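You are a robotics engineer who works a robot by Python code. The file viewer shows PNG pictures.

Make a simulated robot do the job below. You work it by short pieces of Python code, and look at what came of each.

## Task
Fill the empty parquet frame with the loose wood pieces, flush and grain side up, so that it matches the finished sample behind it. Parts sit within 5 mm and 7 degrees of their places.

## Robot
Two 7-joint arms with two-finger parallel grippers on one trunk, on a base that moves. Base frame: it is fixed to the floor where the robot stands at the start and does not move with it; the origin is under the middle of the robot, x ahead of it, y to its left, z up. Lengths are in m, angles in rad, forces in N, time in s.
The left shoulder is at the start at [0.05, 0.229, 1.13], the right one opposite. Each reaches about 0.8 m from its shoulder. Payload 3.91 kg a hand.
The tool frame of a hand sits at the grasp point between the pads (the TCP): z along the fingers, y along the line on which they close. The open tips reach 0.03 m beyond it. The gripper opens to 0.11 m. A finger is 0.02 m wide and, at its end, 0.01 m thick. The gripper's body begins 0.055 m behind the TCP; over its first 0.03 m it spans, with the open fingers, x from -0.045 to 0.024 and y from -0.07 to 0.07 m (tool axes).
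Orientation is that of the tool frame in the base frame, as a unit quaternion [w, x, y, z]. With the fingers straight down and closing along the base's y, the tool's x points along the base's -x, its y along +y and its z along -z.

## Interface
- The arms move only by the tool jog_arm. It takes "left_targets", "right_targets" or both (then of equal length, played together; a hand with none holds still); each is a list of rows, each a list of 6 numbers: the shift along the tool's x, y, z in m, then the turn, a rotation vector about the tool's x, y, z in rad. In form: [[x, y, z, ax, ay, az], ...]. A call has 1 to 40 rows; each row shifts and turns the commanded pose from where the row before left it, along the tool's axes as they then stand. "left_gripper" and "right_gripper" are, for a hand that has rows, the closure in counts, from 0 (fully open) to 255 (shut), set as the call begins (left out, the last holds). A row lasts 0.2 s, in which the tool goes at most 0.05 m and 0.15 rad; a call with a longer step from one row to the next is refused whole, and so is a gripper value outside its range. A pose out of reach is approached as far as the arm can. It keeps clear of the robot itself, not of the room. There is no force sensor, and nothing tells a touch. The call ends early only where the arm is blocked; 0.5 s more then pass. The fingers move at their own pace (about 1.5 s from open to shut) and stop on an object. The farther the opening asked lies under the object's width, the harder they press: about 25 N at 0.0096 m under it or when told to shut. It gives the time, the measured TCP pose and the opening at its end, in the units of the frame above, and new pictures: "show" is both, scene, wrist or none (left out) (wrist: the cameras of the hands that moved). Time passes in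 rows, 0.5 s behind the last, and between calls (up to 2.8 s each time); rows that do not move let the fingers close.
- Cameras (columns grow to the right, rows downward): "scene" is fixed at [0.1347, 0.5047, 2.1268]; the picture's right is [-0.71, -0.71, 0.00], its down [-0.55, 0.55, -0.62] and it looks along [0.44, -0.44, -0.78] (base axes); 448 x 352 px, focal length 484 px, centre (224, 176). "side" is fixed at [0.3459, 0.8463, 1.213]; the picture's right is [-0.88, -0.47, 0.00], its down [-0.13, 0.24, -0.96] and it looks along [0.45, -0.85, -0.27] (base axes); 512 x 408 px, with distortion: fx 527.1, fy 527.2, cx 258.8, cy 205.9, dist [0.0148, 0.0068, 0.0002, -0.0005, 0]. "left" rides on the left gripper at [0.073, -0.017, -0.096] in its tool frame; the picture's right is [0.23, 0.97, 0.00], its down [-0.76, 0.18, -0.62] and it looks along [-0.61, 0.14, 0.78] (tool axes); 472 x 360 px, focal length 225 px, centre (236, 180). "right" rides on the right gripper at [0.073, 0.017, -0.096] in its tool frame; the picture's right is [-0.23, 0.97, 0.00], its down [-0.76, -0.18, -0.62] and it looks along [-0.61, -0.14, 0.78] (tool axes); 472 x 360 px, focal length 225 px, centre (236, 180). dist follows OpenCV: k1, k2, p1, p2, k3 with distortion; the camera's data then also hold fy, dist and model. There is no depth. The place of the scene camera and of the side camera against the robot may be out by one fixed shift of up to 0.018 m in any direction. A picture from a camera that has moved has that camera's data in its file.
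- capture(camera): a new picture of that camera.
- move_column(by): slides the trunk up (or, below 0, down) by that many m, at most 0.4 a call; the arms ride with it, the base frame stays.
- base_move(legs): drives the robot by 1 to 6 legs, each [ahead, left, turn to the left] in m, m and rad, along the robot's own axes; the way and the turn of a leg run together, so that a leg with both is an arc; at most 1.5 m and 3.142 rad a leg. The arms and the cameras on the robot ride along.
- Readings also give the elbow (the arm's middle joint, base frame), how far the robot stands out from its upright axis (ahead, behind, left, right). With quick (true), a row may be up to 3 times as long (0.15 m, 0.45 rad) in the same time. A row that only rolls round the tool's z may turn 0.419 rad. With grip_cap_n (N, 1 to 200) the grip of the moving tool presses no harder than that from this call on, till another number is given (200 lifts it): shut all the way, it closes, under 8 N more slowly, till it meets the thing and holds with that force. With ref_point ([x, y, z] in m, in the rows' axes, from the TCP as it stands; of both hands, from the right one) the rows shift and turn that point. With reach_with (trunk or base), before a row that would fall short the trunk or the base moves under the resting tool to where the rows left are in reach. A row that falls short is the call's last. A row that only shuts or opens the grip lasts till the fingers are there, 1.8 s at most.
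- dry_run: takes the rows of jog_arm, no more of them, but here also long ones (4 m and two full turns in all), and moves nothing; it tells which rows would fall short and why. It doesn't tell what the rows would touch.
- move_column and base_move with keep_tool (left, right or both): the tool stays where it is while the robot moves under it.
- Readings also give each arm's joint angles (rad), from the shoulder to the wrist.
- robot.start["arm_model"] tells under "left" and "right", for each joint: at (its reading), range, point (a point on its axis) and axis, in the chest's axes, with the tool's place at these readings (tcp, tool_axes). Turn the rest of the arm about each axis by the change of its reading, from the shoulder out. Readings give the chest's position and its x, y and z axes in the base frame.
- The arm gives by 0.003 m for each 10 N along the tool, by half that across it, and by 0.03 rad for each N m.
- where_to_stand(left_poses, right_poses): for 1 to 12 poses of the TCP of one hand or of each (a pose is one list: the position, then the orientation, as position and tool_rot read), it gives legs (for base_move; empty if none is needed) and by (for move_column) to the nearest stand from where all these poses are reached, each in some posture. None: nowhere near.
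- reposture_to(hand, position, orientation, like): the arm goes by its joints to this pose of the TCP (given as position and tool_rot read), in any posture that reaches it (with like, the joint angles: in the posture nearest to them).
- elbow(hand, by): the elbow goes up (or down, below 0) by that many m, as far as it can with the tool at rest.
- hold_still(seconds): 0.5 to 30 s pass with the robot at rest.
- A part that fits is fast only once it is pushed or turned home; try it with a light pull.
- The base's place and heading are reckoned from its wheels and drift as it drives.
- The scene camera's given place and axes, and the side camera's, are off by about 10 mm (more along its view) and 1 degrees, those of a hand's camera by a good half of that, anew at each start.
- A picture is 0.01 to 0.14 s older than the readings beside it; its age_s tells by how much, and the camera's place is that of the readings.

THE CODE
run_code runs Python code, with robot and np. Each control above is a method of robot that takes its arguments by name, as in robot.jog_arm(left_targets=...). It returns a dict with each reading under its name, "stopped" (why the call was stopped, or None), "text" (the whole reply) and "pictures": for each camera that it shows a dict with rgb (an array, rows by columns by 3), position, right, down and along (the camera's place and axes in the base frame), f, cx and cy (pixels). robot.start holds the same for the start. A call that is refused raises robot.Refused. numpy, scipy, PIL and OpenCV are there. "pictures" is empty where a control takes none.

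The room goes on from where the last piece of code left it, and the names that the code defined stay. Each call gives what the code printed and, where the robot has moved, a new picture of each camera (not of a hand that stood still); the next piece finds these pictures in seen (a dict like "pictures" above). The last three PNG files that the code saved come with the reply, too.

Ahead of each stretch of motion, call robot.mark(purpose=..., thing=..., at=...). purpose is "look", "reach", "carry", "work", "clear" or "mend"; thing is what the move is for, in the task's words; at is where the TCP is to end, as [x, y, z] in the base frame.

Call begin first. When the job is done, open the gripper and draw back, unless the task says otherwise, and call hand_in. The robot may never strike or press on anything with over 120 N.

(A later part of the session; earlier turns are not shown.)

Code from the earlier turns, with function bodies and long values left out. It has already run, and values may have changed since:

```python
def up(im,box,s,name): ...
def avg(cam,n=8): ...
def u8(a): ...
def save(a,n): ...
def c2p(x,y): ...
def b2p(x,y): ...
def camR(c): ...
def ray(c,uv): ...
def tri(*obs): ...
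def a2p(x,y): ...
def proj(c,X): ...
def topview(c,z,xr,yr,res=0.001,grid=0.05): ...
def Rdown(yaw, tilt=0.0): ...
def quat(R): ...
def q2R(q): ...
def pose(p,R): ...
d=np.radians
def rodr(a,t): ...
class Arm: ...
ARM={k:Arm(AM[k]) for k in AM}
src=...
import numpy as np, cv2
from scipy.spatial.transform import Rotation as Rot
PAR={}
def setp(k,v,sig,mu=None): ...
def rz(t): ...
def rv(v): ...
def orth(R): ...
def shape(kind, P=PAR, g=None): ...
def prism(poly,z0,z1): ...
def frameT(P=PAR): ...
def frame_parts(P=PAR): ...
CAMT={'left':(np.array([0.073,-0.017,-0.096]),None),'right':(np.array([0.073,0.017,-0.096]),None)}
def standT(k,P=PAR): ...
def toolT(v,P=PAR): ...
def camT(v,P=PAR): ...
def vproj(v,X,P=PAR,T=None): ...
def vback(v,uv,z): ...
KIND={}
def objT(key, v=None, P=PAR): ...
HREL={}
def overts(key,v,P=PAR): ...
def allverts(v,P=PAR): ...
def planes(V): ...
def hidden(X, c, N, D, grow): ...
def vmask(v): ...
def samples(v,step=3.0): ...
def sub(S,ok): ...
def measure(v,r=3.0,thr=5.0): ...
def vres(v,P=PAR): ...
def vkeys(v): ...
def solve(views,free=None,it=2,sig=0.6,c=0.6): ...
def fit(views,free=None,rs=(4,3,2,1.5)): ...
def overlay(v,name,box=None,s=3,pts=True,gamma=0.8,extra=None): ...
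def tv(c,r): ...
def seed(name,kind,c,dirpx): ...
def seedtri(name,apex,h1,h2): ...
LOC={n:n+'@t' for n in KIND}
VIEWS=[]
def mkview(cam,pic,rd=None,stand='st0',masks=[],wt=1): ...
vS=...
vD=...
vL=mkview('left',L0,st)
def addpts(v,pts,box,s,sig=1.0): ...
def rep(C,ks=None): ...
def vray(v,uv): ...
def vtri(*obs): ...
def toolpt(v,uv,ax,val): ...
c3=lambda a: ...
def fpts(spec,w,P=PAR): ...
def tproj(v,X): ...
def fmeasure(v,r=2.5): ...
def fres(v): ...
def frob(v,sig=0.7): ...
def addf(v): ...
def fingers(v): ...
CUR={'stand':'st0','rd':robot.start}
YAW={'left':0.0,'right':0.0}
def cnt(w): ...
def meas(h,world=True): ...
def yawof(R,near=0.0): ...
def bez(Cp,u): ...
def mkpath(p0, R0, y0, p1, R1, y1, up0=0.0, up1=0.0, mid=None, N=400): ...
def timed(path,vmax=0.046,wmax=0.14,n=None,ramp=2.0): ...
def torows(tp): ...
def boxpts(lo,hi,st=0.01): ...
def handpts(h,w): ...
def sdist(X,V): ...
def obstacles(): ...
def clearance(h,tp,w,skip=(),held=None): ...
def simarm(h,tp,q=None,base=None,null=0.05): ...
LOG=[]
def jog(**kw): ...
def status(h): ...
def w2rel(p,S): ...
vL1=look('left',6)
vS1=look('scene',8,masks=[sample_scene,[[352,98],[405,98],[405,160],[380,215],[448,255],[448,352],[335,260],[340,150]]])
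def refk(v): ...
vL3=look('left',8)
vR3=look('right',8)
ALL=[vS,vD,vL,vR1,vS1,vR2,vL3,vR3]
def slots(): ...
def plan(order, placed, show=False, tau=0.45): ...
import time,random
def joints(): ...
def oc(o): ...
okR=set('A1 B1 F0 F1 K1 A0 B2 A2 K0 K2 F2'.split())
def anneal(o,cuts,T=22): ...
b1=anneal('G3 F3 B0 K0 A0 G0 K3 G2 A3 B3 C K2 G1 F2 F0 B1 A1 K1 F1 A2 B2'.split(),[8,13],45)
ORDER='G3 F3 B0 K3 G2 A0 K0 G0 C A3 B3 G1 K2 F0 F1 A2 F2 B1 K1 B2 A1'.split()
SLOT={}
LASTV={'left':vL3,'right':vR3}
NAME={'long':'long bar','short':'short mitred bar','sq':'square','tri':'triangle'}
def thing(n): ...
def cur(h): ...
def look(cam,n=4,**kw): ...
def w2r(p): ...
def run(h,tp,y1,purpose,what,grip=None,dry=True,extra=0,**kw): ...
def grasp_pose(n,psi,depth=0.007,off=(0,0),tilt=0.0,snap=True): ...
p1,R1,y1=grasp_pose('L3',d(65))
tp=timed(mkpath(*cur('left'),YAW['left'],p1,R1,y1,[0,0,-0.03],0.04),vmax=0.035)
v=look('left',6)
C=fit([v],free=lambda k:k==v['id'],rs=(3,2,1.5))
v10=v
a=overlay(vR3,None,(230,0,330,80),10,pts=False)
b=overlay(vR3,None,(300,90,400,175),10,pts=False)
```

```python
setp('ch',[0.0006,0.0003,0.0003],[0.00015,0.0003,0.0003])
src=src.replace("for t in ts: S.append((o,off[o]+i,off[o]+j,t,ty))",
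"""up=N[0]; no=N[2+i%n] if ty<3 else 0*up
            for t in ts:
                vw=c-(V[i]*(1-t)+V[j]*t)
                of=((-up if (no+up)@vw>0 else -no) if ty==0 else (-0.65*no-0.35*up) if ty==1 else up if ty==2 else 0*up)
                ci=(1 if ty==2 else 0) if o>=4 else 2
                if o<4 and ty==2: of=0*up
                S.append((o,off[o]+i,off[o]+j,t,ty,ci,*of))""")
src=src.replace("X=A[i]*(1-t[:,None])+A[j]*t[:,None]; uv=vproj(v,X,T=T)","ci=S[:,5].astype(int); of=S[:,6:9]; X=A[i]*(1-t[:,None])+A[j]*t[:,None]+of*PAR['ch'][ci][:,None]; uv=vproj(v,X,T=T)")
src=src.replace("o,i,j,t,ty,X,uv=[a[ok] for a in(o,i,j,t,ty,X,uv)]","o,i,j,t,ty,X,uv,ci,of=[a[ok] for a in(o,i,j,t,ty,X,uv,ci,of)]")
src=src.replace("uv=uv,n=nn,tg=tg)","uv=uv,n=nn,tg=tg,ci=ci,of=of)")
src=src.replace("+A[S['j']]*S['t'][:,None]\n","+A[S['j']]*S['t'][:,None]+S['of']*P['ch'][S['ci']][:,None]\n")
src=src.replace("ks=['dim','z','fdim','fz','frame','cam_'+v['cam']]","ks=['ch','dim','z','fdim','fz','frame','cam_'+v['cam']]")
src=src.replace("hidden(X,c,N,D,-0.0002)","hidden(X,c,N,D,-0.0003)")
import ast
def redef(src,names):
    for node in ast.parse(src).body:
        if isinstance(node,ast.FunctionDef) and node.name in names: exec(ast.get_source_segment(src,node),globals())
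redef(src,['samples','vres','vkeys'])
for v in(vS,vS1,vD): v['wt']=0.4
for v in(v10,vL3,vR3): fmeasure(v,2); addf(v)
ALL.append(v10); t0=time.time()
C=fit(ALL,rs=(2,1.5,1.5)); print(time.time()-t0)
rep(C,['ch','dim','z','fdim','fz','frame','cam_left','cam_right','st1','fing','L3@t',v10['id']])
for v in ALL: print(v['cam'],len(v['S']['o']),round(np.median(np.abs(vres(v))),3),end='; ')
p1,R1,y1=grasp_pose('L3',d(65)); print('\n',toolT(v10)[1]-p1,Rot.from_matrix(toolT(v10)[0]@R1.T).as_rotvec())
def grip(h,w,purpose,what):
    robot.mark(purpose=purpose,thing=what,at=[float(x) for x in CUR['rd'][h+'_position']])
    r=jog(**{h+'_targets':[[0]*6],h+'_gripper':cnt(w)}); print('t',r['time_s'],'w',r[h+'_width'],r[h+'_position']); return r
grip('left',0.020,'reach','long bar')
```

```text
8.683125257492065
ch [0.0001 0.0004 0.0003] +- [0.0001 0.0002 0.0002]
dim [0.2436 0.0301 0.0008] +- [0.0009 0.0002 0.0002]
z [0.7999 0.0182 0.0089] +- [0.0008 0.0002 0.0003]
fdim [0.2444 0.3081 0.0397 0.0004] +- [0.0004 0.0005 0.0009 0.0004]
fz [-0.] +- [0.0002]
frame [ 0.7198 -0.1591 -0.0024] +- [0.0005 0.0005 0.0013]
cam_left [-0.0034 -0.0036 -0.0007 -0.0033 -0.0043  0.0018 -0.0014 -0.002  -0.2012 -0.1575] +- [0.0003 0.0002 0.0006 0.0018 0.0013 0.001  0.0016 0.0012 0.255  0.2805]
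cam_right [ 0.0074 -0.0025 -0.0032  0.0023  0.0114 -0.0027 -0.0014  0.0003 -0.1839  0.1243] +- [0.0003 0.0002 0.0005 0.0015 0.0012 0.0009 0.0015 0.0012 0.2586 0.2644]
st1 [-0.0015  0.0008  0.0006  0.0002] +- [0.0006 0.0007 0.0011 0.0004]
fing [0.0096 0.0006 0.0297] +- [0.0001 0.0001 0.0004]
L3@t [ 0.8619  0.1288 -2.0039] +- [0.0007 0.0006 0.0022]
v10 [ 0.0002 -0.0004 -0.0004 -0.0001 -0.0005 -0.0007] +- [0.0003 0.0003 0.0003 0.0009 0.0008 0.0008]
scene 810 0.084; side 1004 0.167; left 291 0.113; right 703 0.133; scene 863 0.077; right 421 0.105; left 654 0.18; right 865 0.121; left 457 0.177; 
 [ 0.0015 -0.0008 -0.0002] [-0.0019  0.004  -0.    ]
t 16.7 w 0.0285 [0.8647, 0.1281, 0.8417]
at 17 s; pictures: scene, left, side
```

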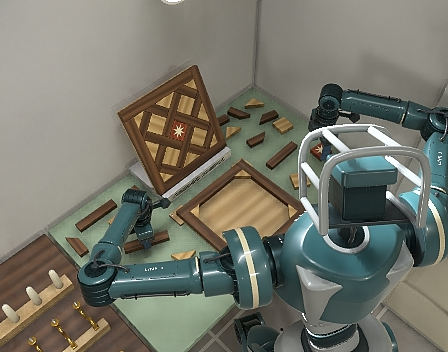

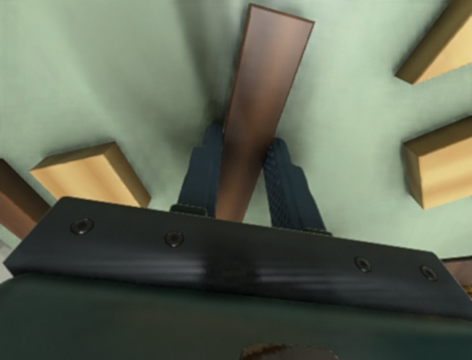

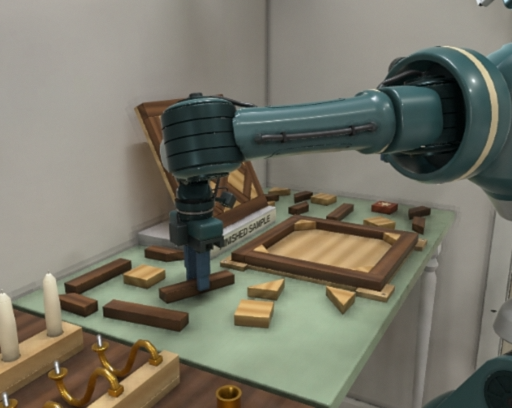

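```python
HOLD={}
def took(h,n,sig=None):
    Rp,tp_=objT(LOC[n]); k=n+'@h'+h[0]+str(len(VIEWS)); LOC[n]=k; HOLD[h]=n
    v=look(h,6); fit([v],free=lambda q:q==v['id'],rs=()) if False else None
    Rt,pt=toolT(v); Rr=Rt.T@Rp; t=Rt.T@(tp_-pt)
    return v,k,Rr,t
def took(h,n,yc=None,sy=0.0004,sr=0.004):
    Rp,tp_=objT(LOC[n]); Rt,pt=toolT(LASTV[h]); Rr=Rt.T@Rp; t=Rt.T@(tp_-pt)
    # the pads square the piece up with the closing line
    ax=np.argmax(np.abs(Rr[1])); a=Rr[:,ax]*np.sign(Rr[1,ax]); c=np.cross(a,[0,1,0]); Rr=rv(c)@Rr
    t[1]=0 if yc is None else yc
    k=n+'@h'+h[0]+str(len(VIEWS)); LOC[n]=k; HOLD[h]=n; HREL[k]=Rr
    setp(k,np.r_[t,0,0,0],[0.001,sy,0.0006,sr,0.006,sr])
    v=look(h,6); C=fit([v],free=lambda q:q in(v['id'],k),rs=(4,2.5,1.5)); print('in hand',PAR[k],'+-',C[k]); ALL.append(v); return v
def slotT(x,dz=0.0):
    R,t=frameT(); return R@rz(x[2]),R@np.array([x[0],x[1],PAR['z'].sum()+dz])+t
def tool_for(h,x,dz,near):
    k=LOC[HOLD[h]]; a=PAR[k]; Rr=rv(a[3:])@HREL[k]; kind=KIND[HOLD[h]]
    best=None
    for m in ([0] if kind in('short','tri') else [0,1,2,3] if HOLD[h]=='ST' else [0,2]):
        Rp,tp_=slotT(np.array(x)+[0,0,m*np.pi/2],dz); Rt=Rp@Rr.T; y=yawof(Rt,near)
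        if best is None or abs(y-near)<abs(best[2]-near): best=(tp_-Rt@a[:3],Rt,y)
    return best
def placed(): return {s:PAR[LOC[n]].copy() for s,n in SLOT.items()}
def heldpts(h):
    k=LOC[HOLD[h]]; a=PAR[k]; V=prism(shape(KIND[HOLD[h]]),-PAR['z'][1],0); n=len(V)//2
    X=np.vstack([np.linspace(V[n+i],V[n+(i+1)%n],20) for i in range(n)]); return X@(rv(a[3:])@HREL[k]).T+a[:3]
def carry(h,slot,psi,up0=0.06,up1=0.04,mid=None,hover=0.004,go=True):
    out,_=plan(ORDER,placed(),slot); xi,xf,cl=out[slot]; n=HOLD[h]
    p1,R1,y1=tool_for(h,xi,PAR['z'][1]+hover,psi)
    tp=timed(mkpath(*cur(h),YAW[h],p1,R1,y1,up0,up1,mid),ramp=2.5)
    c=clearance(h,(tp[0][2:-2],tp[1][2:-2]),CUR['rd'][h+'_width'],skip=[n],held=heldpts(h)); print('yaw',np.degrees([YAW[h],y1]),c)
    if go: return run(h,tp,y1,'carry',thing(n))
def inframe(h,v):
    k=LOC[HOLD[h]]; R,t=objT(k,v); Rf,tf=frameT(); R=Rf.T@R; t=Rf.T@(t-tf)
    return np.array([t[0],t[1],np.arctan2(R[1,0],R[0,0])]),t[2]-PAR['z'].sum(),R[:2,2]
def relrep(h,v,x):
    a,dz,tl=inframe(h,v); e=a-x; e[2]=(e[2]+np.pi/4)%(np.pi/2)-np.pi/4
    print('piece off target mm/mrad',np.round(e*1000,2),'above floor %.2f'%(dz*1000),'tilt',np.round(tl*1000,1)); return e
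v=took('left','L3'); overlay(v,'a.png',(0,0,472,260),3)
carry('left','G3',d(45))
v=look('left',6); k=LOC['L3']; C=fit([v,ALL[-1]],free=lambda q:q in(v['id'],k),rs=(4,2.5,1.5)); rep(C); ALL.append(v)
relrep('left',v,plan(ORDER,placed())[0]['G3'][0]); overlay(v,'b.png',(0,0,472,260),3);
```

```text
in hand [-0.0004 -0.0001  0.0229  0.0001  0.0006 -0.0003] +- [0.     0.0002 0.0005 0.004  0.0054 0.0019]
G3 end [0.37 0.32 0.21] slide [ 0.   -0.79  0.13] clear 2.22
yaw [65.0976 44.961 ] {}
12 rows; err [-2.6  0.7 -0.9] [ 6.4 -2.3  1.8] w 0.0285 q [1.445, 0.442, -1.644, 1.772, -1.709, 1.475, -0.468] el [0.794, 0.0718, 1.0933] cz 1.1309
v12 [ 0.0009 -0.0008 -0.0002 -0.0006 -0.0007  0.0003] +- [0.0001 0.0001 0.0001 0.0007 0.0008 0.0006]
L3@hl11 [-0.0004 -0.0002  0.0229  0.0001  0.0003  0.0003] +- [0.     0.0002 0.0005 0.004  0.0052 0.0017]
piece off target mm/mrad [-1.33 -0.52  1.84] above floor 20.67 tilt [-4.8 -6.7]
at 20 s; pictures: scene, left, side, a.png, b.png
```

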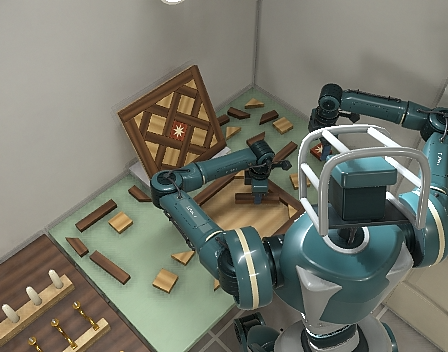

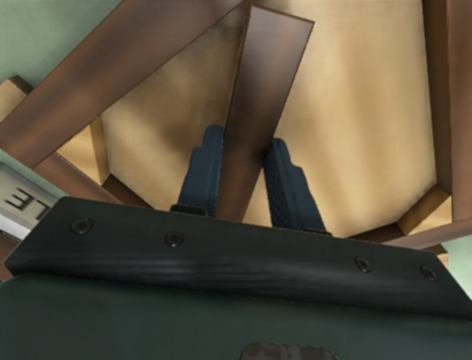

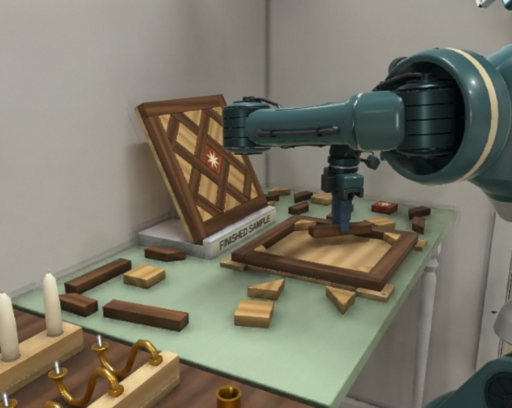

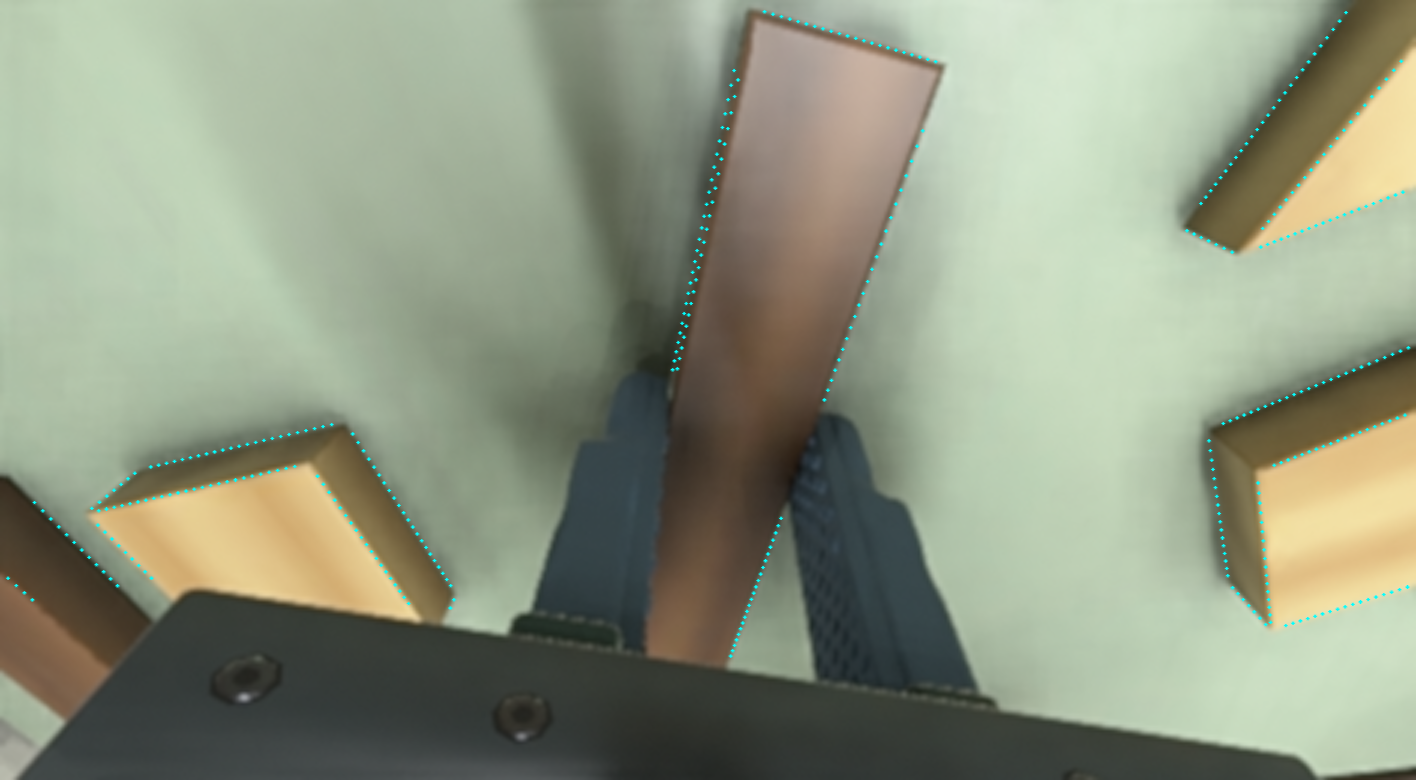

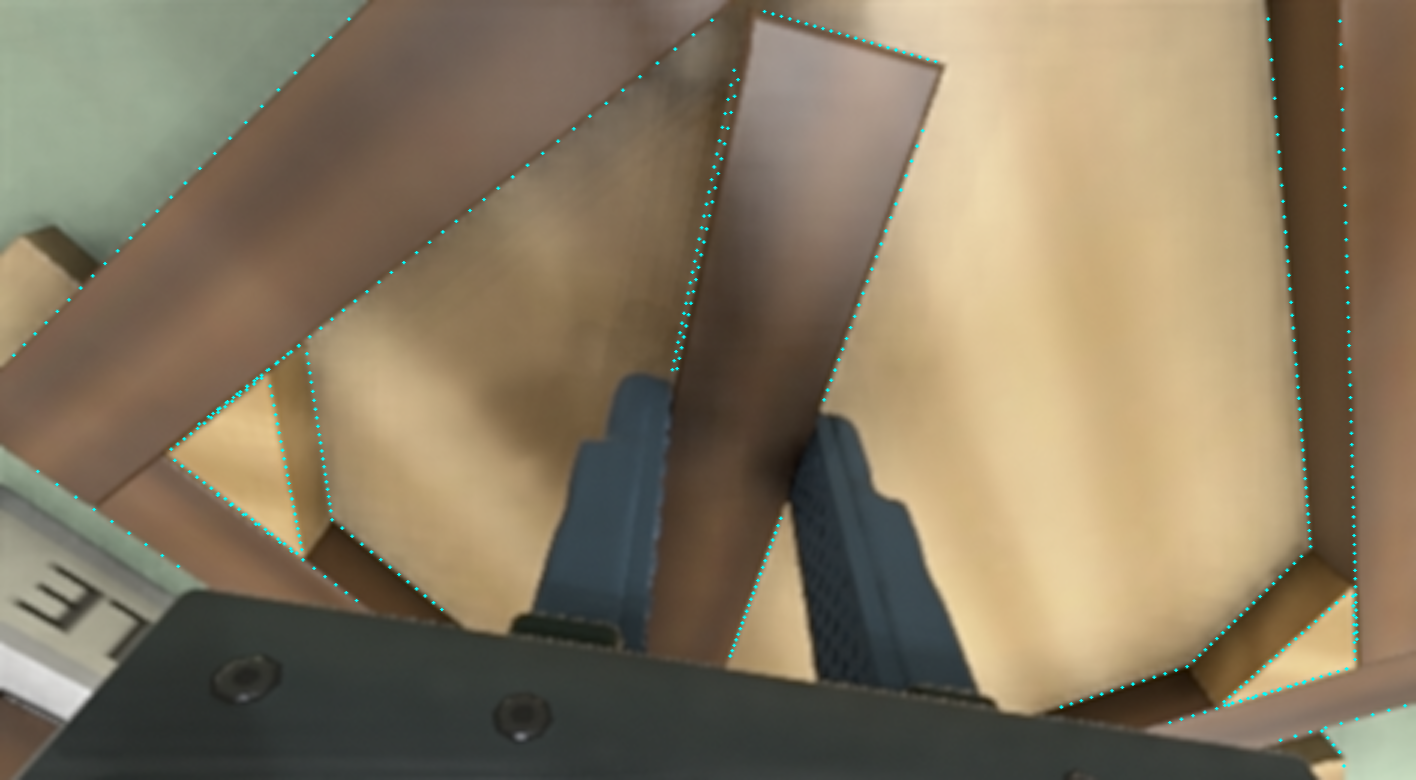

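```python
def integ(p,R,rows):
    for r in rows: p=p+R@np.array(r[:3]); R=R@rv(np.array(r[3:],float))
    return p,R
p,R=vL['p'].copy(),vL['R'].copy()
def e6(p,R,p0,R0): return np.round(np.r_[p-p0,Rot.from_matrix(R@R0.T).as_rotvec()]*1000,1)
vs=[vL1,v10,ALL[-2],ALL[-1]]
for i,(kw,rd) in enumerate(LOG):
    if i==1:
        # carry the commanded pose along with the base
        Rt,pt=toolT(vL1); Rn,pn=toolT(vL3); T=Rn@Rt.T; p=pn+T@(p-pt); R=T@R
    p,R=integ(p,R,kw['left_targets']); Rt,pt=toolT(vs[i]); print(i,e6(pt,Rt,p,R),rd['left_joint angles'],rd['chest position'],rd['chest axes'][2])
CMD={'left':(p,R)}
print(LOG[-1][1]['text'])
```

```text
0 [-0.3  1.4 -1.2 -2.1  1.1  1.1] [1.604, 1.466, -1.51, 2.011, -1.524, 1.653, -0.901] [0.0006, 0.0006, 1.1296] [0.0001, 0.0001, 1.0]
1 [ 1.8  0.6 -1.3 -3.2  5.8  2. ] [1.346, 1.466, -1.662, 1.885, -1.689, 1.281, -1.021] [0.3263, -0.05, 1.1326] [0.0, 0.0, 1.0]
2 [ 2.1  0.3 -1.8 -3.5  5.9  2.2] [1.346, 1.466, -1.662, 1.885, -1.689, 1.281, -1.021] [0.3264, -0.05, 1.1326] [0.0, 0.0, 1.0]
3 [ 1.6 -0.6 -1.2  3.   1.4  4.6] [1.445, 0.442, -1.644, 1.772, -1.709, 1.475, -0.468] [0.3266, -0.0504, 1.1309] [0.0, 0.0, 1.0]
time_s: 19.5
left_position: [0.7185, -0.2193, 0.871]
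left_tool_rot: [0.001, -0.383, 0.924, 0.002]
left_width: 0.0285
left_joint angles: [1.445, 0.442, -1.644, 1.772, -1.709, 1.475, -0.468]
left_elbow: [0.794, 0.0718, 1.0933]
right_position: [0.6553, -0.4313, 0.9892]
right_tool_rot: [0.0, -0.482, 0.876, 0.0]
right_width: 0.0751
right_joint angles: [1.738, 0.653, -1.644, 1.677, 1.707, -1.585, -0.531]
right_elbow: [0.3792, -0.5533, 1.1732]
left joints allow a turn about the tool's z of: [2.443, -3.491]
trunk travel left (down, up): [-0.353, 0.15]
robot x, y, heading: [0.324, -0.0526, -0.545]
stands out: [0.535, 0.295, 0.4, 0.464]
chest position: [0.3266, -0.0504, 1.1309]
chest axes: [[0.8543, -0.5198, 0.0], [0.5198, 0.8543, 0.0], [0.0, 0.0, 1.0]]
at 20 s; pictures: none, as the robot has not moved
```

```python
def tp_from(ps):
    return np.array([p for p,R in ps]),Rot.from_matrix([R for p,R in ps])
def seen_fit(h,prev=None,rs=(3,2,1.5),n=6,extra=()):
    v=look(h,n); ks=[v['id']]+list(extra)
    vs=[v]
    C=fit(vs,free=lambda q:q in ks,rs=rs); ALL.append(v); return v
out,_=plan(ORDER,placed(),'G3'); xi,xf,cl=out['G3']; th=PAR['z'][1]
W=[cur('left')]+[tool_for('left',x,dz,YAW['left'])[:2] for x,dz in((xi,th+0.001),(xi,th-0.004),((xi+xf)/2,0.007),(xf,0.002),(xf,0.0005))]
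run('left',tp_from(W),YAW['left'],'carry','long bar')
v=seen_fit('left'); relrep('left',v,xf); overlay(v,'a.png',(0,0,472,260),3)
p,R=integ(*CMD['left'],LOG[-1][0]['left_targets']); CMD['left']=(p,R); print(e6(toolT(v)[1],toolT(v)[0],p,R))
```

```text
G3 end [0.37 0.32 0.21] slide [ 0.   -0.79  0.13] clear 2.22
5 rows; err [ 0.   0.7 -0.1] [-3.6  6.2 -6.6] w 0.0285 q [1.408, 0.445, -1.66, 1.751, -1.738, 1.436, -0.492] el [0.7914, 0.0726, 1.086] cz 1.1309
piece off target mm/mrad [ 1.07  0.29 -6.02] above floor 0.35 tilt [4.3 3.2]
[ 2.7 -0.1 -1.3 -0.1  5.7 -1.4]
at 21 s; pictures: scene, left, side, a.png
```

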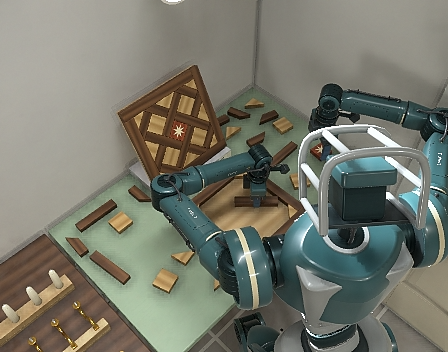

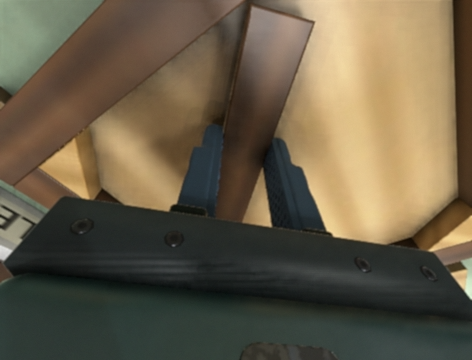

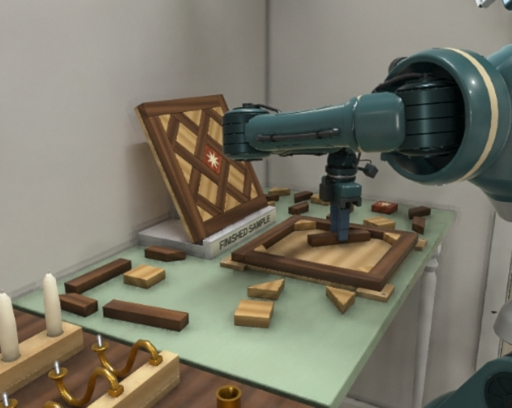

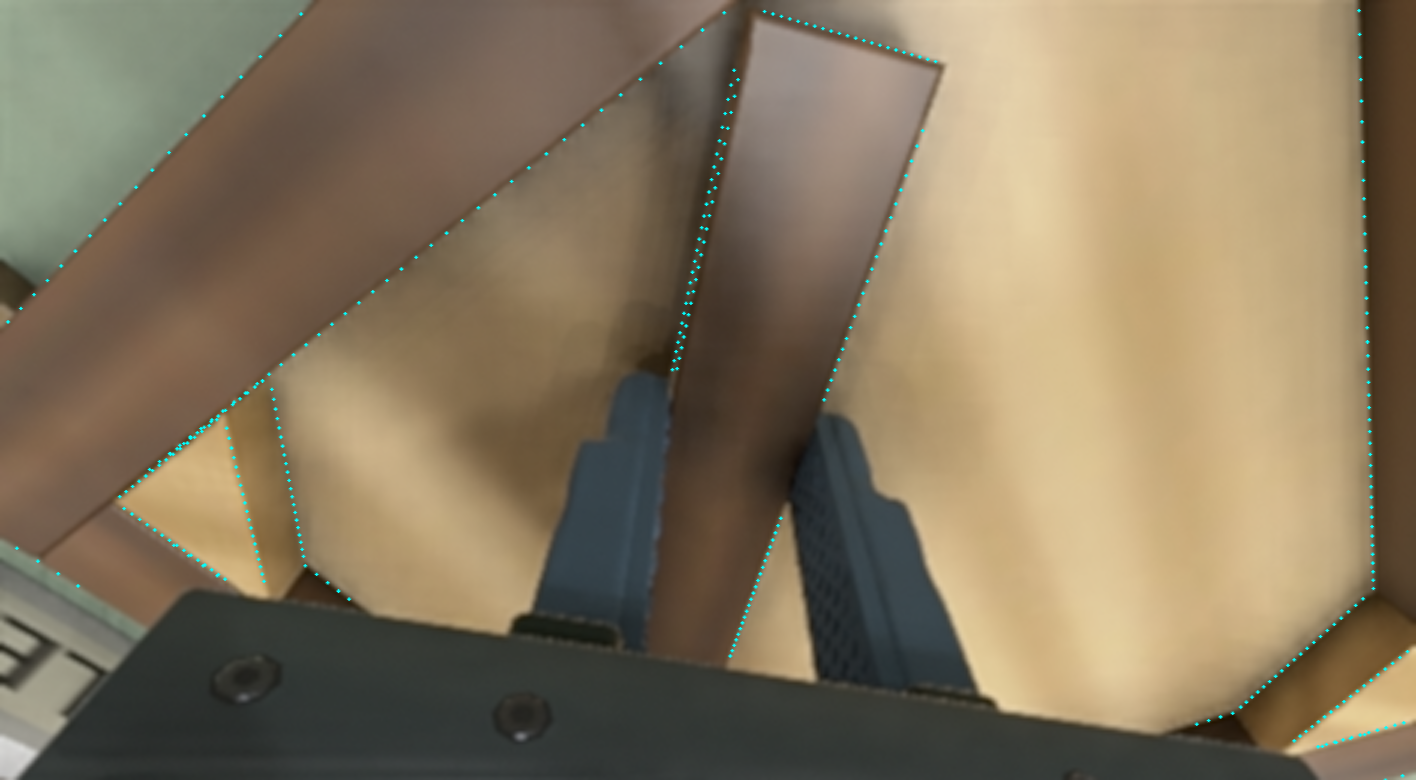

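```python
v13=ALL[-1]
v=seen_fit('left'); relrep('left',v,xf); print(v['pc'],v13['pc']); print(np.abs(v['rgb']-v13['rgb']).mean())
r=robot.hold_still(seconds=0.5); CUR['rd']=r; print(r['time_s'],r['left_joint angles'],r['left_position'],LOG[-1][1]['left_joint angles'],LOG[-1][1]['left_position'])
v=seen_fit('left'); relrep('left',v,xf); print(v['pc'])
for v in ALL:
    if v['cam']=='left':
        t,R,_,_=ARM['left'].fk(v['q']); Rc=v['chestR'].T; Rs,ts=standT(v['stand']); Rt,pt=toolT(v); pt=Rs.T@(pt-ts); Rt=Rs.T@Rt
        print(v['id'],'read',e6(v['pr'],v['Rr'],pt,Rt),'cam',e6(v['pc'],v['Rc'],pt,Rt),'fk',e6(Rc@t+v['chest'],Rc@R,pt,Rt))
```

```text
piece off target mm/mrad [ 1.07  0.29 -6.03] above floor 0.36 tilt [4.3 3.2]
[ 0.7207 -0.2214  0.85  ] [ 0.7207 -0.2214  0.85  ]
0.5356664
21.5 [1.41, 0.447, -1.66, 1.754, -1.738, 1.436, -0.49] [0.7206, -0.2196, 0.8505] [1.408, 0.445, -1.66, 1.751, -1.738, 1.436, -0.492] [0.7211, -0.22, 0.8501]
piece off target mm/mrad [ 0.67  0.52 -6.15] above floor 0.51 tilt [4.1 3.4]
[ 0.7202 -0.2211  0.8505]
v2 read [ 0.3  0.7 -0.1  2.3 -0.3 -0.5] cam [ 0.5 -1.4 -0.4 -0.8 -0.7  1.8] fk [-0.2  0.1  0.2 -1.   0.9 -0.6]
v8 read [ 0.  -0.4 -0.3 -0.2 -1.1 -3.1] cam [ 0.8 -0.4 -1.  -0.3 -0.4  1.7] fk [-0.2 -0.1  0.1  0.3  1.5 -0.2]
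v10 read [-0.4  1.3  1.1 -1.3  1.   1.7] cam [ 0.2 -0.4 -0.2  1.4 -0.3  0.2] fk [-0.5 -0.   0.   0.3  0.8  0. ]
v11 read [-0.6  1.6  1.4 -1.1  0.9  1.6] cam [ 0.1 -0.1  0.2  1.8 -0.5  0.1] fk [-0.7  0.3  0.5  0.6  0.7 -0.1]
v12 read [-1.1  1.3  0.6 -0.1  2.2 -0.7] cam [-0.6  0.6  0.   1.6 -0.5  0.5] fk [-0.9  0.3 -0.1  0.1  0.2 -1. ]
v13 read [-1.1  0.4  0.  -0.4  1.9 -0.6] cam [-1.6 -1.1 -0.1  1.3  0.4  0.9] fk [-1.6  0.1  0.3  1.8  2.1 -2.1]
v14 read [-1.1  0.4  0.  -0.4  1.9 -0.6] cam [-1.6 -1.1 -0.1  1.3  0.3  0.9] fk [-1.6  0.1  0.3  1.8  2.1 -2.1]
v15 read [-1.2  0.5  0.2 -0.2  2.1 -0.5] cam [-1.6 -0.9  0.2  1.2  0.2  0.7] fk [-1.   0.2  1.   0.8  0.8 -0.9]
at 21 s; pictures: scene, side
```

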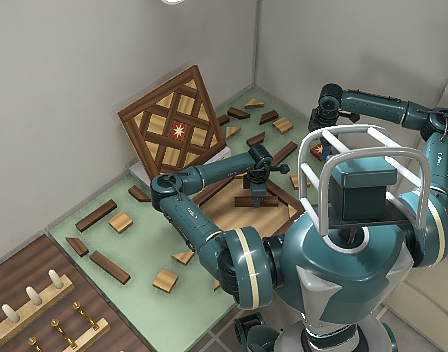

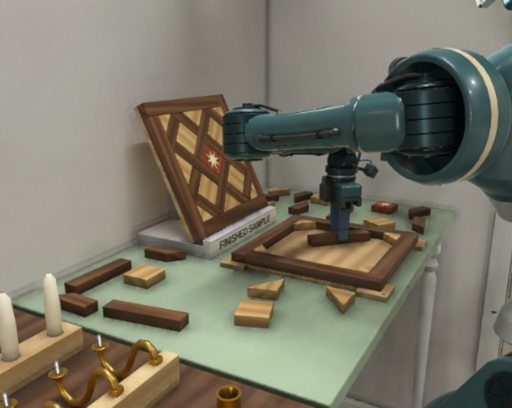

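```python
for s in(0.5,1.0,2.0):
    r=robot.hold_still(seconds=s); CUR['rd']=r; print(r['time_s'],r['left_joint angles'],r['left_position'],r['left_tool_rot'],r['chest position'])
    v=seen_fit('left'); relrep('left',v,xf); ALL.pop()
```

```text
22.0 [1.41, 0.447, -1.66, 1.754, -1.738, 1.436, -0.49] [0.7208, -0.2196, 0.8506] [-0.005, -0.381, 0.925, -0.001] [0.3266, -0.0505, 1.1309]
piece off target mm/mrad [ 0.85  0.54 -5.67] above floor 0.65 tilt [3.8 3.5]
23.0 [1.41, 0.447, -1.66, 1.754, -1.738, 1.436, -0.49] [0.7207, -0.2196, 0.8506] [-0.005, -0.381, 0.925, -0.001] [0.3266, -0.0505, 1.1309]
piece off target mm/mrad [ 0.79  0.55 -5.72] above floor 0.59 tilt [3.9 3.5]
25.0 [1.41, 0.447, -1.66, 1.754, -1.738, 1.436, -0.49] [0.7207, -0.2196, 0.8506] [-0.005, -0.381, 0.925, -0.001] [0.3266, -0.0505, 1.1309]
piece off target mm/mrad [ 0.8   0.53 -5.69] above floor 0.61 tilt [4.  3.5]
at 25 s; pictures: scene, side
```

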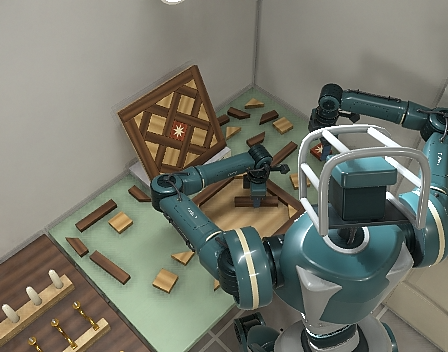

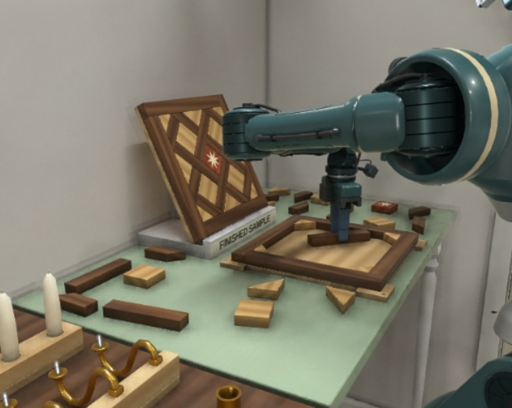

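```python
def nudge(h,x,dz,n=2,extra=0,level=True):
    p1,R1,y=tool_for(h,x,dz,YAW[h]); p0,R0=cur(h)
    if not level:
        k=LOC[HOLD[h]]; Rp,tp_=objT(k,LASTV[h]); Rr=rv(PAR[k][3:])@HREL[k]; dy=Rot.from_matrix(R1@R0.T).as_rotvec()[2]
        t1=p1+R1@PAR[k][:3]; R1=rz(dy)@R0; p1=t1-R1@PAR[k][:3]
    dv=Rot.from_matrix(R1@R0.T).as_rotvec()
    W=[(p0+(p1-p0)*s,rv(dv*s)@R0) for s in np.linspace(0,1,n+1)]
    return run(h,tp_from(W),YAW[h],'carry',thing(HOLD[h]),dry=False,extra=extra)
nudge('left',xf,0.0005,extra=1)
v=seen_fit('left'); relrep('left',v,xf)
p,R=integ(*CMD['left'],LOG[-1][0]['left_targets']); CMD['left']=(p,R); print(e6(toolT(v)[1],toolT(v)[0],p,R))
```

```text
3 rows; err [-1.7 -0.5  0.5] [ 4.7 -3.3  0.5] w 0.0285 q [1.41, 0.436, -1.663, 1.751, -1.742, 1.443, -0.475] el [0.7935, 0.0664, 1.0836] cz 1.1309
piece off target mm/mrad [-0.61 -0.61  1.24] above floor 0.38 tilt [-3.1 -3.1]
[ 1.8 -0.6 -1.2  2.7  2.2  0.2]
at 26 s; pictures: scene, side
```

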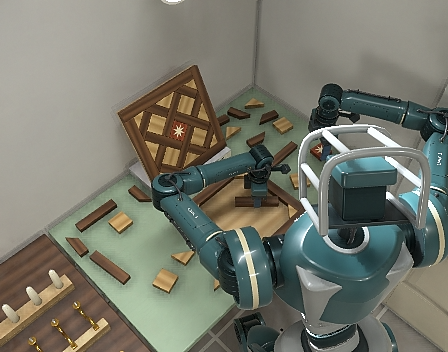

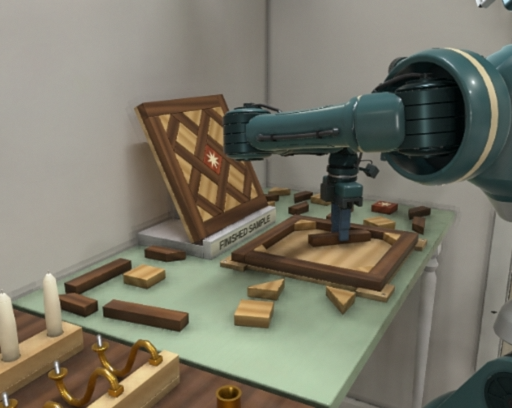

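```python
a0,dz0,_=inframe('left',LASTV['left']); 
nudge('left',(a0+xf)/2,dz0,n=1,extra=1,level=False); print(LOG[-1][0])
v=seen_fit('left'); relrep('left',v,xf)
p,R=integ(*CMD['left'],LOG[-1][0]['left_targets']); CMD['left']=(p,R); print(e6(toolT(v)[1],toolT(v)[0],p,R))
```

```text
2 rows; err [-1.2  0.   0.7] [ 0.8  1.6 -0.2] w 0.0285 q [1.41, 0.438, -1.663, 1.751, -1.742, 1.443, -0.475] el [0.7935, 0.0664, 1.0836] cz 1.1309
{'left_targets': [[-0.000434, -3e-06, 1e-06, 1e-06, -0.0, 0.000622], [0, 0, 0, 0, 0, 0]]}
piece off target mm/mrad [-0.27 -0.55  1.92] above floor 0.49 tilt [-2.6 -2.9]
[ 1.8 -0.8 -1.1  2.5  2.7  1.5]
at 26 s; pictures: scene, side
```

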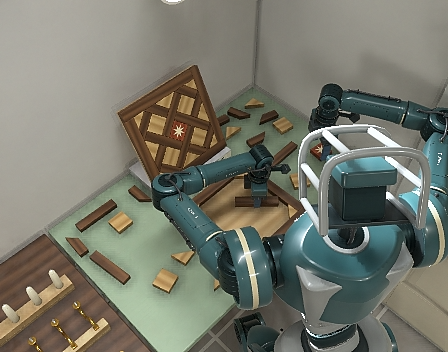

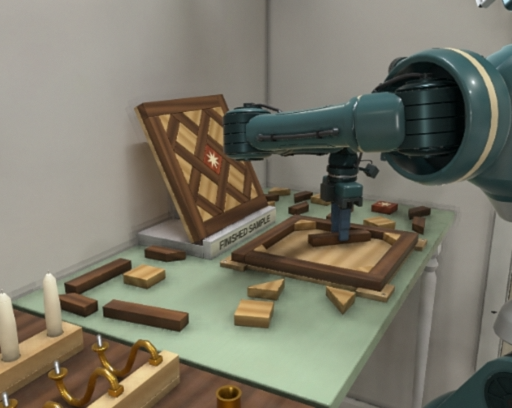

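```python
def release(h,slot,w=None,extra=0):
    n=HOLD[h]; a,dz,tl=inframe(h,LASTV[h]); 
    grip(h,w or CUR['rd'][h+'_width']+0.011,'clear',thing(n))
    k=n+'@f'+str(len(VIEWS)); setp(k,a,[0.0008,0.0008,0.012]); LOC[n]=k; SLOT[slot]=n; HOLD[h]=None
    v=look(h,6); C=fit([v],free=lambda q:q in(v['id'],k),rs=(3,2,1.5)); ALL.append(v)
    e=PAR[k]-slots()[slot][1]; e[2]=(e[2]+np.pi/4)%(np.pi/2)-np.pi/4
    print(slot,'rests at',np.round(e*1000,2),'moved',np.round((PAR[k]-a)*1000,2),'res',[round(float(np.median(np.abs(vres(v)[v['S']['o']==8+v['objs'].index(k)]))),2)]); return v
def reach(h,n,psi,w,up0=0.05,up1=0.05,mid=None,above=0.0,go=True,**kw):
    p1,R1,y1=grasp_pose(n,psi,**kw); p1=p1+[0,0,above]
    tp=timed(mkpath(*cur(h),YAW[h],p1,R1,y1,up0,up1,mid),ramp=2.5)
    print('yaw',np.degrees([YAW[h],y1]),clearance(h,(tp[0][3:],tp[1][3:]),w))
    if not go: return tp
    if run(h,tp,y1,'reach',thing(n),grip=w) is None: return None
    v=look(h,6); fit([v],free=lambda q:q in(v['id'],),rs=(4,2.5)); fit([v],free=lambda q:q in(v['id'],LOC[n]),rs=(2,1.5)) if False else None; ALL.append(v)
    p1,R1,y1=grasp_pose(n,psi,**kw); Rt,pt=toolT(v); print('off grasp (tool axes)',np.round(Rt.T@(pt-p1)*1000,1),np.round(Rot.from_matrix(R1.T@Rt).as_rotvec()*1000,1)); return v
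v=release('left','G3'); overlay(v,'a.png',(0,0,472,260),3)
v=reach('left','T1',d(57),0.054); overlay(v,'b.png',(0,0,472,260),3);
```

```text
t 26.7 w 0.0394 [0.7195, -0.2211, 0.8508]
G3 rests at [0.6  0.14 6.91] moved [ 0.5   0.29 -0.34] res [0.23]
yaw [44.961 57.264] {'T1': (0.0068, 7)}
11 rows; err [-1.4  2.9 -1. ] [-2.9  5.3 -7.2] w 0.0535 q [1.295, 1.525, -1.723, 2.354, -1.885, 1.279, -0.728] el [0.6789, 0.3686, 1.1204] cz 1.1333
off grasp (tool axes) [-1.3  1.6  1.1] [-2.1  4.9  5.9]
at 29 s; pictures: scene, left, side, a.png, b.png
```

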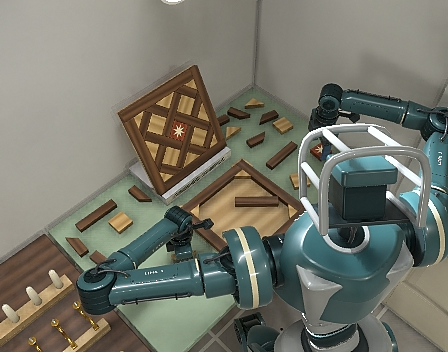

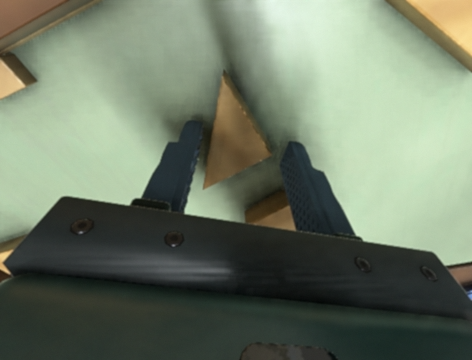

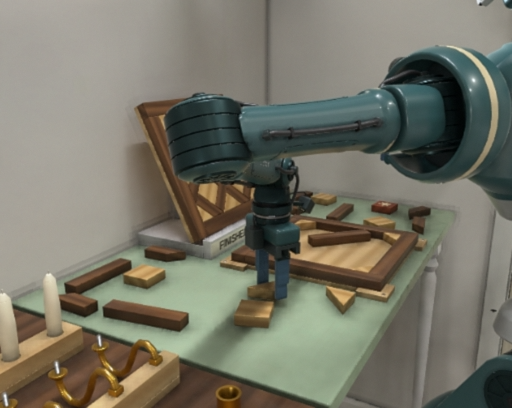

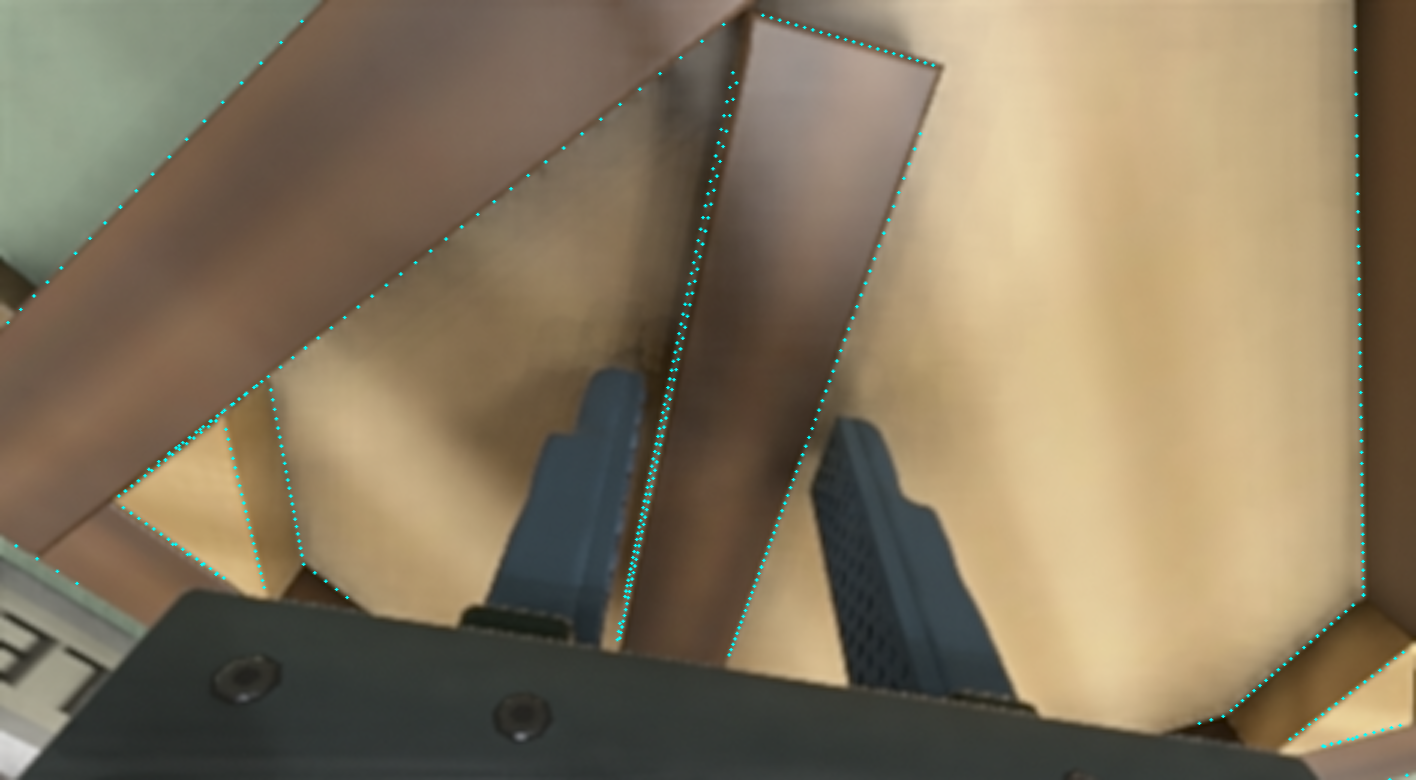

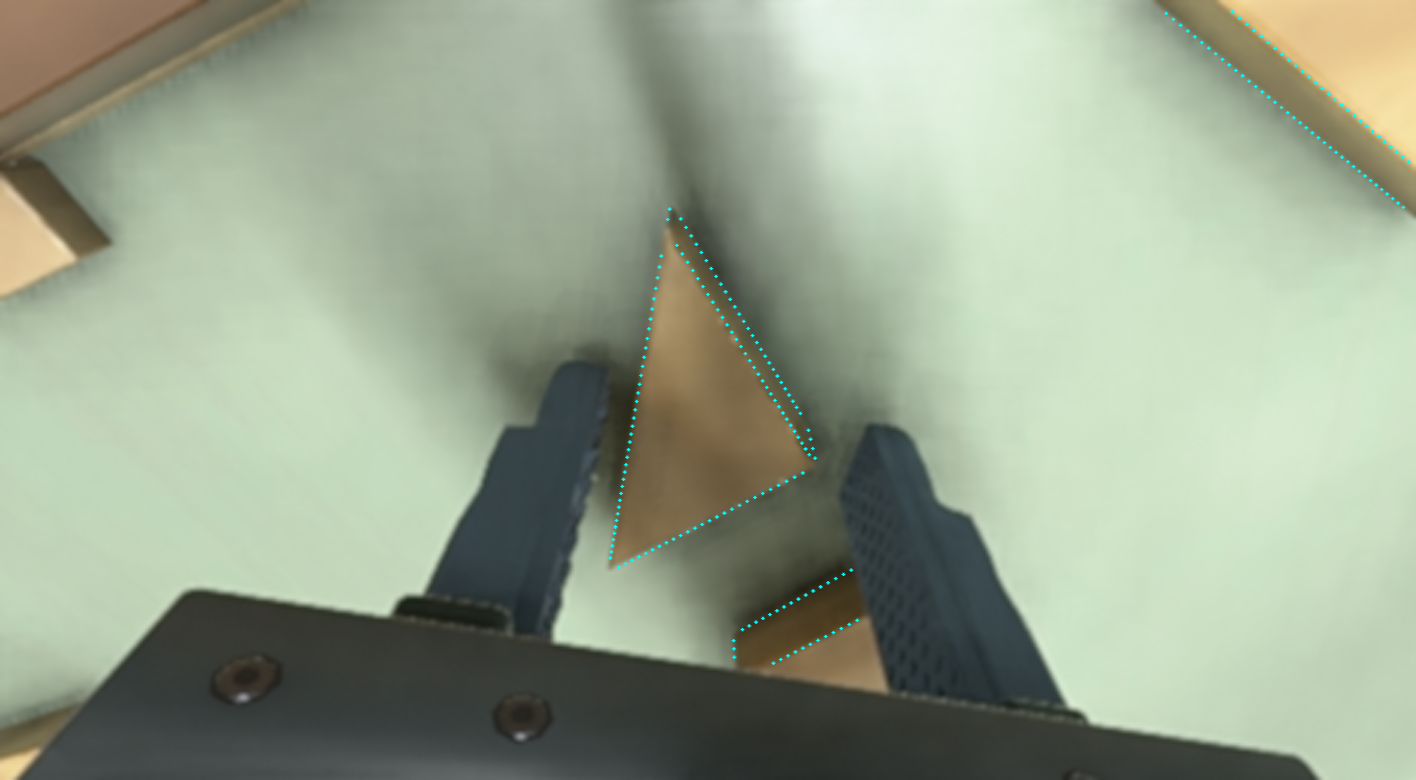

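```python
grip('left',0.030,'reach','triangle'); v=took('left','T1'); overlay(v,'a.png',(0,0,472,260),3)
ALL=[v for v in ALL if v['id'] not in('v14','v15')]
C=fit(ALL,rs=(1.5,)); rep(C,['ch','dim','z','fdim','frame','cam_left','st1',LOC['L3'],LOC['T1']])
def chestT(v):
    Rs,ts=standT(v['stand']); return Rs@v['chestR'].T,Rs@v['chest']+ts
def history(h,i0,v0):
    Rt,pt=toolT(v0); p,R=pt.copy(),Rt.copy(); q=v0['q'].copy(); H=[]; prev=v0
    for i in range(i0,len(LOG)):
        kw,rd=LOG[i]
        if h+'_targets' not in kw: continue
        vs=[v for v in VIEWS if v['cam']==h and 'rd' in v and v['rd']['time_s']==rd['time_s'] and 'S' in v]
        Rc,pc=chestT(prev); Q=[]; q,_=ARM[h].ik(Rc.T@(p-pc),Rc.T@R,prev['q'],it=20,marg=0); Q.append(q)
        for row in kw[h+'_targets']:
            p,R=integ(p,R,[row]); q,_=ARM[h].ik(Rc.T@(p-pc),Rc.T@R,q,it=20,marg=0); Q.append(q)
        if vs:
            v=prev=vs[0]; Rt,pt=toolT(v); t,_,Ps,As=ARM[h].fk(v['q']); Rc,pc=chestT(v)
            J=np.vstack([Rc@np.cross(As,t-Ps).T,Rc@As.T]); e=np.r_[pt-p,Rot.from_matrix(Rt@R.T).as_rotvec()]
            H.append(dict(i=i,e=e,J=J,Q=np.array(Q),v=v,p=p,R=R))
    return H
_ik=Arm.ik
def ik2(s,p,R,q,it=60,marg=0.03,null=0.0):
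    q,e=_ik(s,p,R,q,it,marg,null)
    if e<1e-3:
        t,Rt,Ps,As=s.fk(q); J=np.vstack([np.cross(As,t-Ps).T,0.3*As.T]); q=q+J.T@np.linalg.solve(J@J.T+1e-6*np.eye(6),np.r_[p-t,0.3*Rot.from_matrix(R@Rt.T).as_rotvec()])
    return q,e
Arm.ik=ik2
H=history('left',1,vL3); em=np.mean([x['e'] for x in H],0); print(em*1000)
for x in H:
    dq=np.diff(x['Q'],axis=0)*1000
    print(x['i'],'e',np.round((x['e']-em)*1000,1),'eq',np.round(np.linalg.pinv(x['J'])@(x['e']-em)*1000,1),'qread-qcmd',np.round((x['v']['q']-x['Q'][-1])*1000,1)); print('     last dq',np.round(dq[-2:],1).tolist())
```

```text
t 30.0 w 0.0377 [0.735, 0.0866, 0.84]
in hand [ 0.0002  0.0002  0.0215  0.0004 -0.0009 -0.0015] +- [0.0003 0.0002 0.0005 0.0039 0.0056 0.0035]
ch [0.0001 0.0004 0.0005] +- [0.0001 0.0001 0.0001]
dim [0.244  0.0301 0.0009] +- [0.0007 0.0001 0.0001]
z [0.7993 0.0184 0.0092] +- [0.0006 0.0001 0.0002]
fdim [0.2443 0.3083 0.0392 0.0006] +- [0.0002 0.0003 0.0002 0.0001]
frame [ 0.7197 -0.1592 -0.0024] +- [0.0004 0.0004 0.0012]
cam_left [-0.0033 -0.0036 -0.0006 -0.0016 -0.0059  0.0015 -0.0007  0.0004 -0.5409 -0.5415] +- [0.0002 0.0001 0.0005 0.0011 0.0008 0.0007 0.0012 0.0009 0.216  0.2411]
st1 [-0.0009  0.0001  0.0012  0.    ] +- [0.0004 0.0005 0.001  0.0004]
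L3@f21 [ 0.0003 -0.061  -2.3489] +- [0.0002 0.0002 0.0016]
T1@hl23 [ 0.0003  0.0002  0.0215  0.0004 -0.0008 -0.0015] +- [0.0004 0.0002 0.0005 0.0039 0.0056 0.0035]
[ 1.0498 -1.0444 -0.6764  1.7527  2.7179  0.0989]
1 e [ 0.7  0.4  0.4 -3.6  1.4  1.2] eq [ 0.6  1.3  1.  -3.6  5.3 -1.3 -5.1] qread-qcmd [-40.4  -5.1  43.2  -9.    3.6   4.8  -4.2]
     last dq [[-41.6, -16.0, -35.3, -27.4, -27.0, -72.3, -4.8], [-13.8, -7.6, -11.3, -8.8, -8.9, -23.6, 1.7]]
2 e [ 1.   0.1  0.  -4.   1.4  1.3] eq [ 0.  -0.2  0.6 -5.2  5.2 -2.6 -5. ] qread-qcmd [ 0.1 -6.3  0.4 -9.9  6.6  0.7 -4.1]
     last dq [[-0.0, 0.0, -0.0, 0.0, -0.0, -0.0, 0.0]]
3 e [-0.6 -0.6  0.   2.9 -2.9  3.2] eq [ 1.  -4.5 -1.2 -1.2 -1.1  3.1  6.7] qread-qcmd [ 26.   -7.4 -28.8  -7.2  20.2 -17.8   4.7]
     last dq [[-26.4, -61.5, -20.0, -52.2, -29.8, -24.6, -4.3], [-14.0, -3.0, -10.5, -7.2, -15.6, -14.0, -2.0]]
4 e [ 0.7 -0.1 -0.1  0.1  1.5 -2.8] eq [-0.3  0.3  0.4 -2.9  1.7 -0.5 -6.3] qread-qcmd [ -3.2  -4.2   2.8 -12.3   4.9   1.4 -13.3]
     last dq [[-8.2, -2.8, -5.6, -6.1, -8.5, -7.9, 0.3], [-2.4, -0.5, -1.7, -1.4, -2.6, -2.4, -0.4]]
5 e [-0.3 -0.5 -0.   2.9 -1.9 -1.2] eq [ 0.9 -4.  -1.1 -2.4 -0.1  2.7  0.6] qread-qcmd [ -0.6  -8.3  -0.4 -12.    4.5   3.2  -7. ]
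     last dq [[0.4, -2.7, -0.9, -0.3, -1.2, 1.9, 5.5], [0.0, -0.0, -0.0, -0.0, 0.0, 0.0, 0.0]]
6 e [-0.2 -0.8  0.1  2.7 -1.4  0.2] eq [ 0.9 -4.5 -0.6 -3.4  0.5  2.8  1.4] qread-qcmd [ -0.5  -7.8  -0.4 -12.7   4.5   3.4  -5.6]
     last dq [[0.1, 1.2, -0.1, 0.3, 0.1, -0.2, -1.5], [-0.0, 0.0, 0.0, -0.0, 0.0, -0.0, -0.0]]
7 e [-0.2 -0.7  0.1  2.5 -1.4  0.4] eq [ 0.9 -4.1 -0.5 -3.1  0.4  2.6  1.4] qread-qcmd [ -0.5  -7.5   0.6 -12.4   4.5   3.3  -5.6]
     last dq [[-0.0, 0.0, -0.0, 0.0, -0.0, -0.0, 0.0]]
8 e [-0.8  1.3 -0.2 -1.4  2.2 -5.7] eq [ -1.1   6.1  -1.1   1.6   1.5  -3.2 -10.6] qread-qcmd [-50.   -6.8  39.8 -10.5  -1.9  -6.6  -9.6]
     last dq [[-46.4, 18.5, -43.7, -20.9, -63.4, -66.4, -16.4], [-16.2, -9.3, -15.4, -10.7, -23.3, -22.3, 5.6]]
9 e [-0.3  0.8 -0.4 -2.2  1.1  3.5] eq [-1.3  4.3 -1.1  0.2  0.3 -4.4 -0.6] qread-qcmd [-1.3 -2.2 -1.3 -6.3  5.1 -2.8 -1.5]
     last dq [[-0.0, -0.0, -0.0, -0.0, 0.0, 0.0, 0.0]]
at 30 s; pictures: scene, left, side, a.png
```

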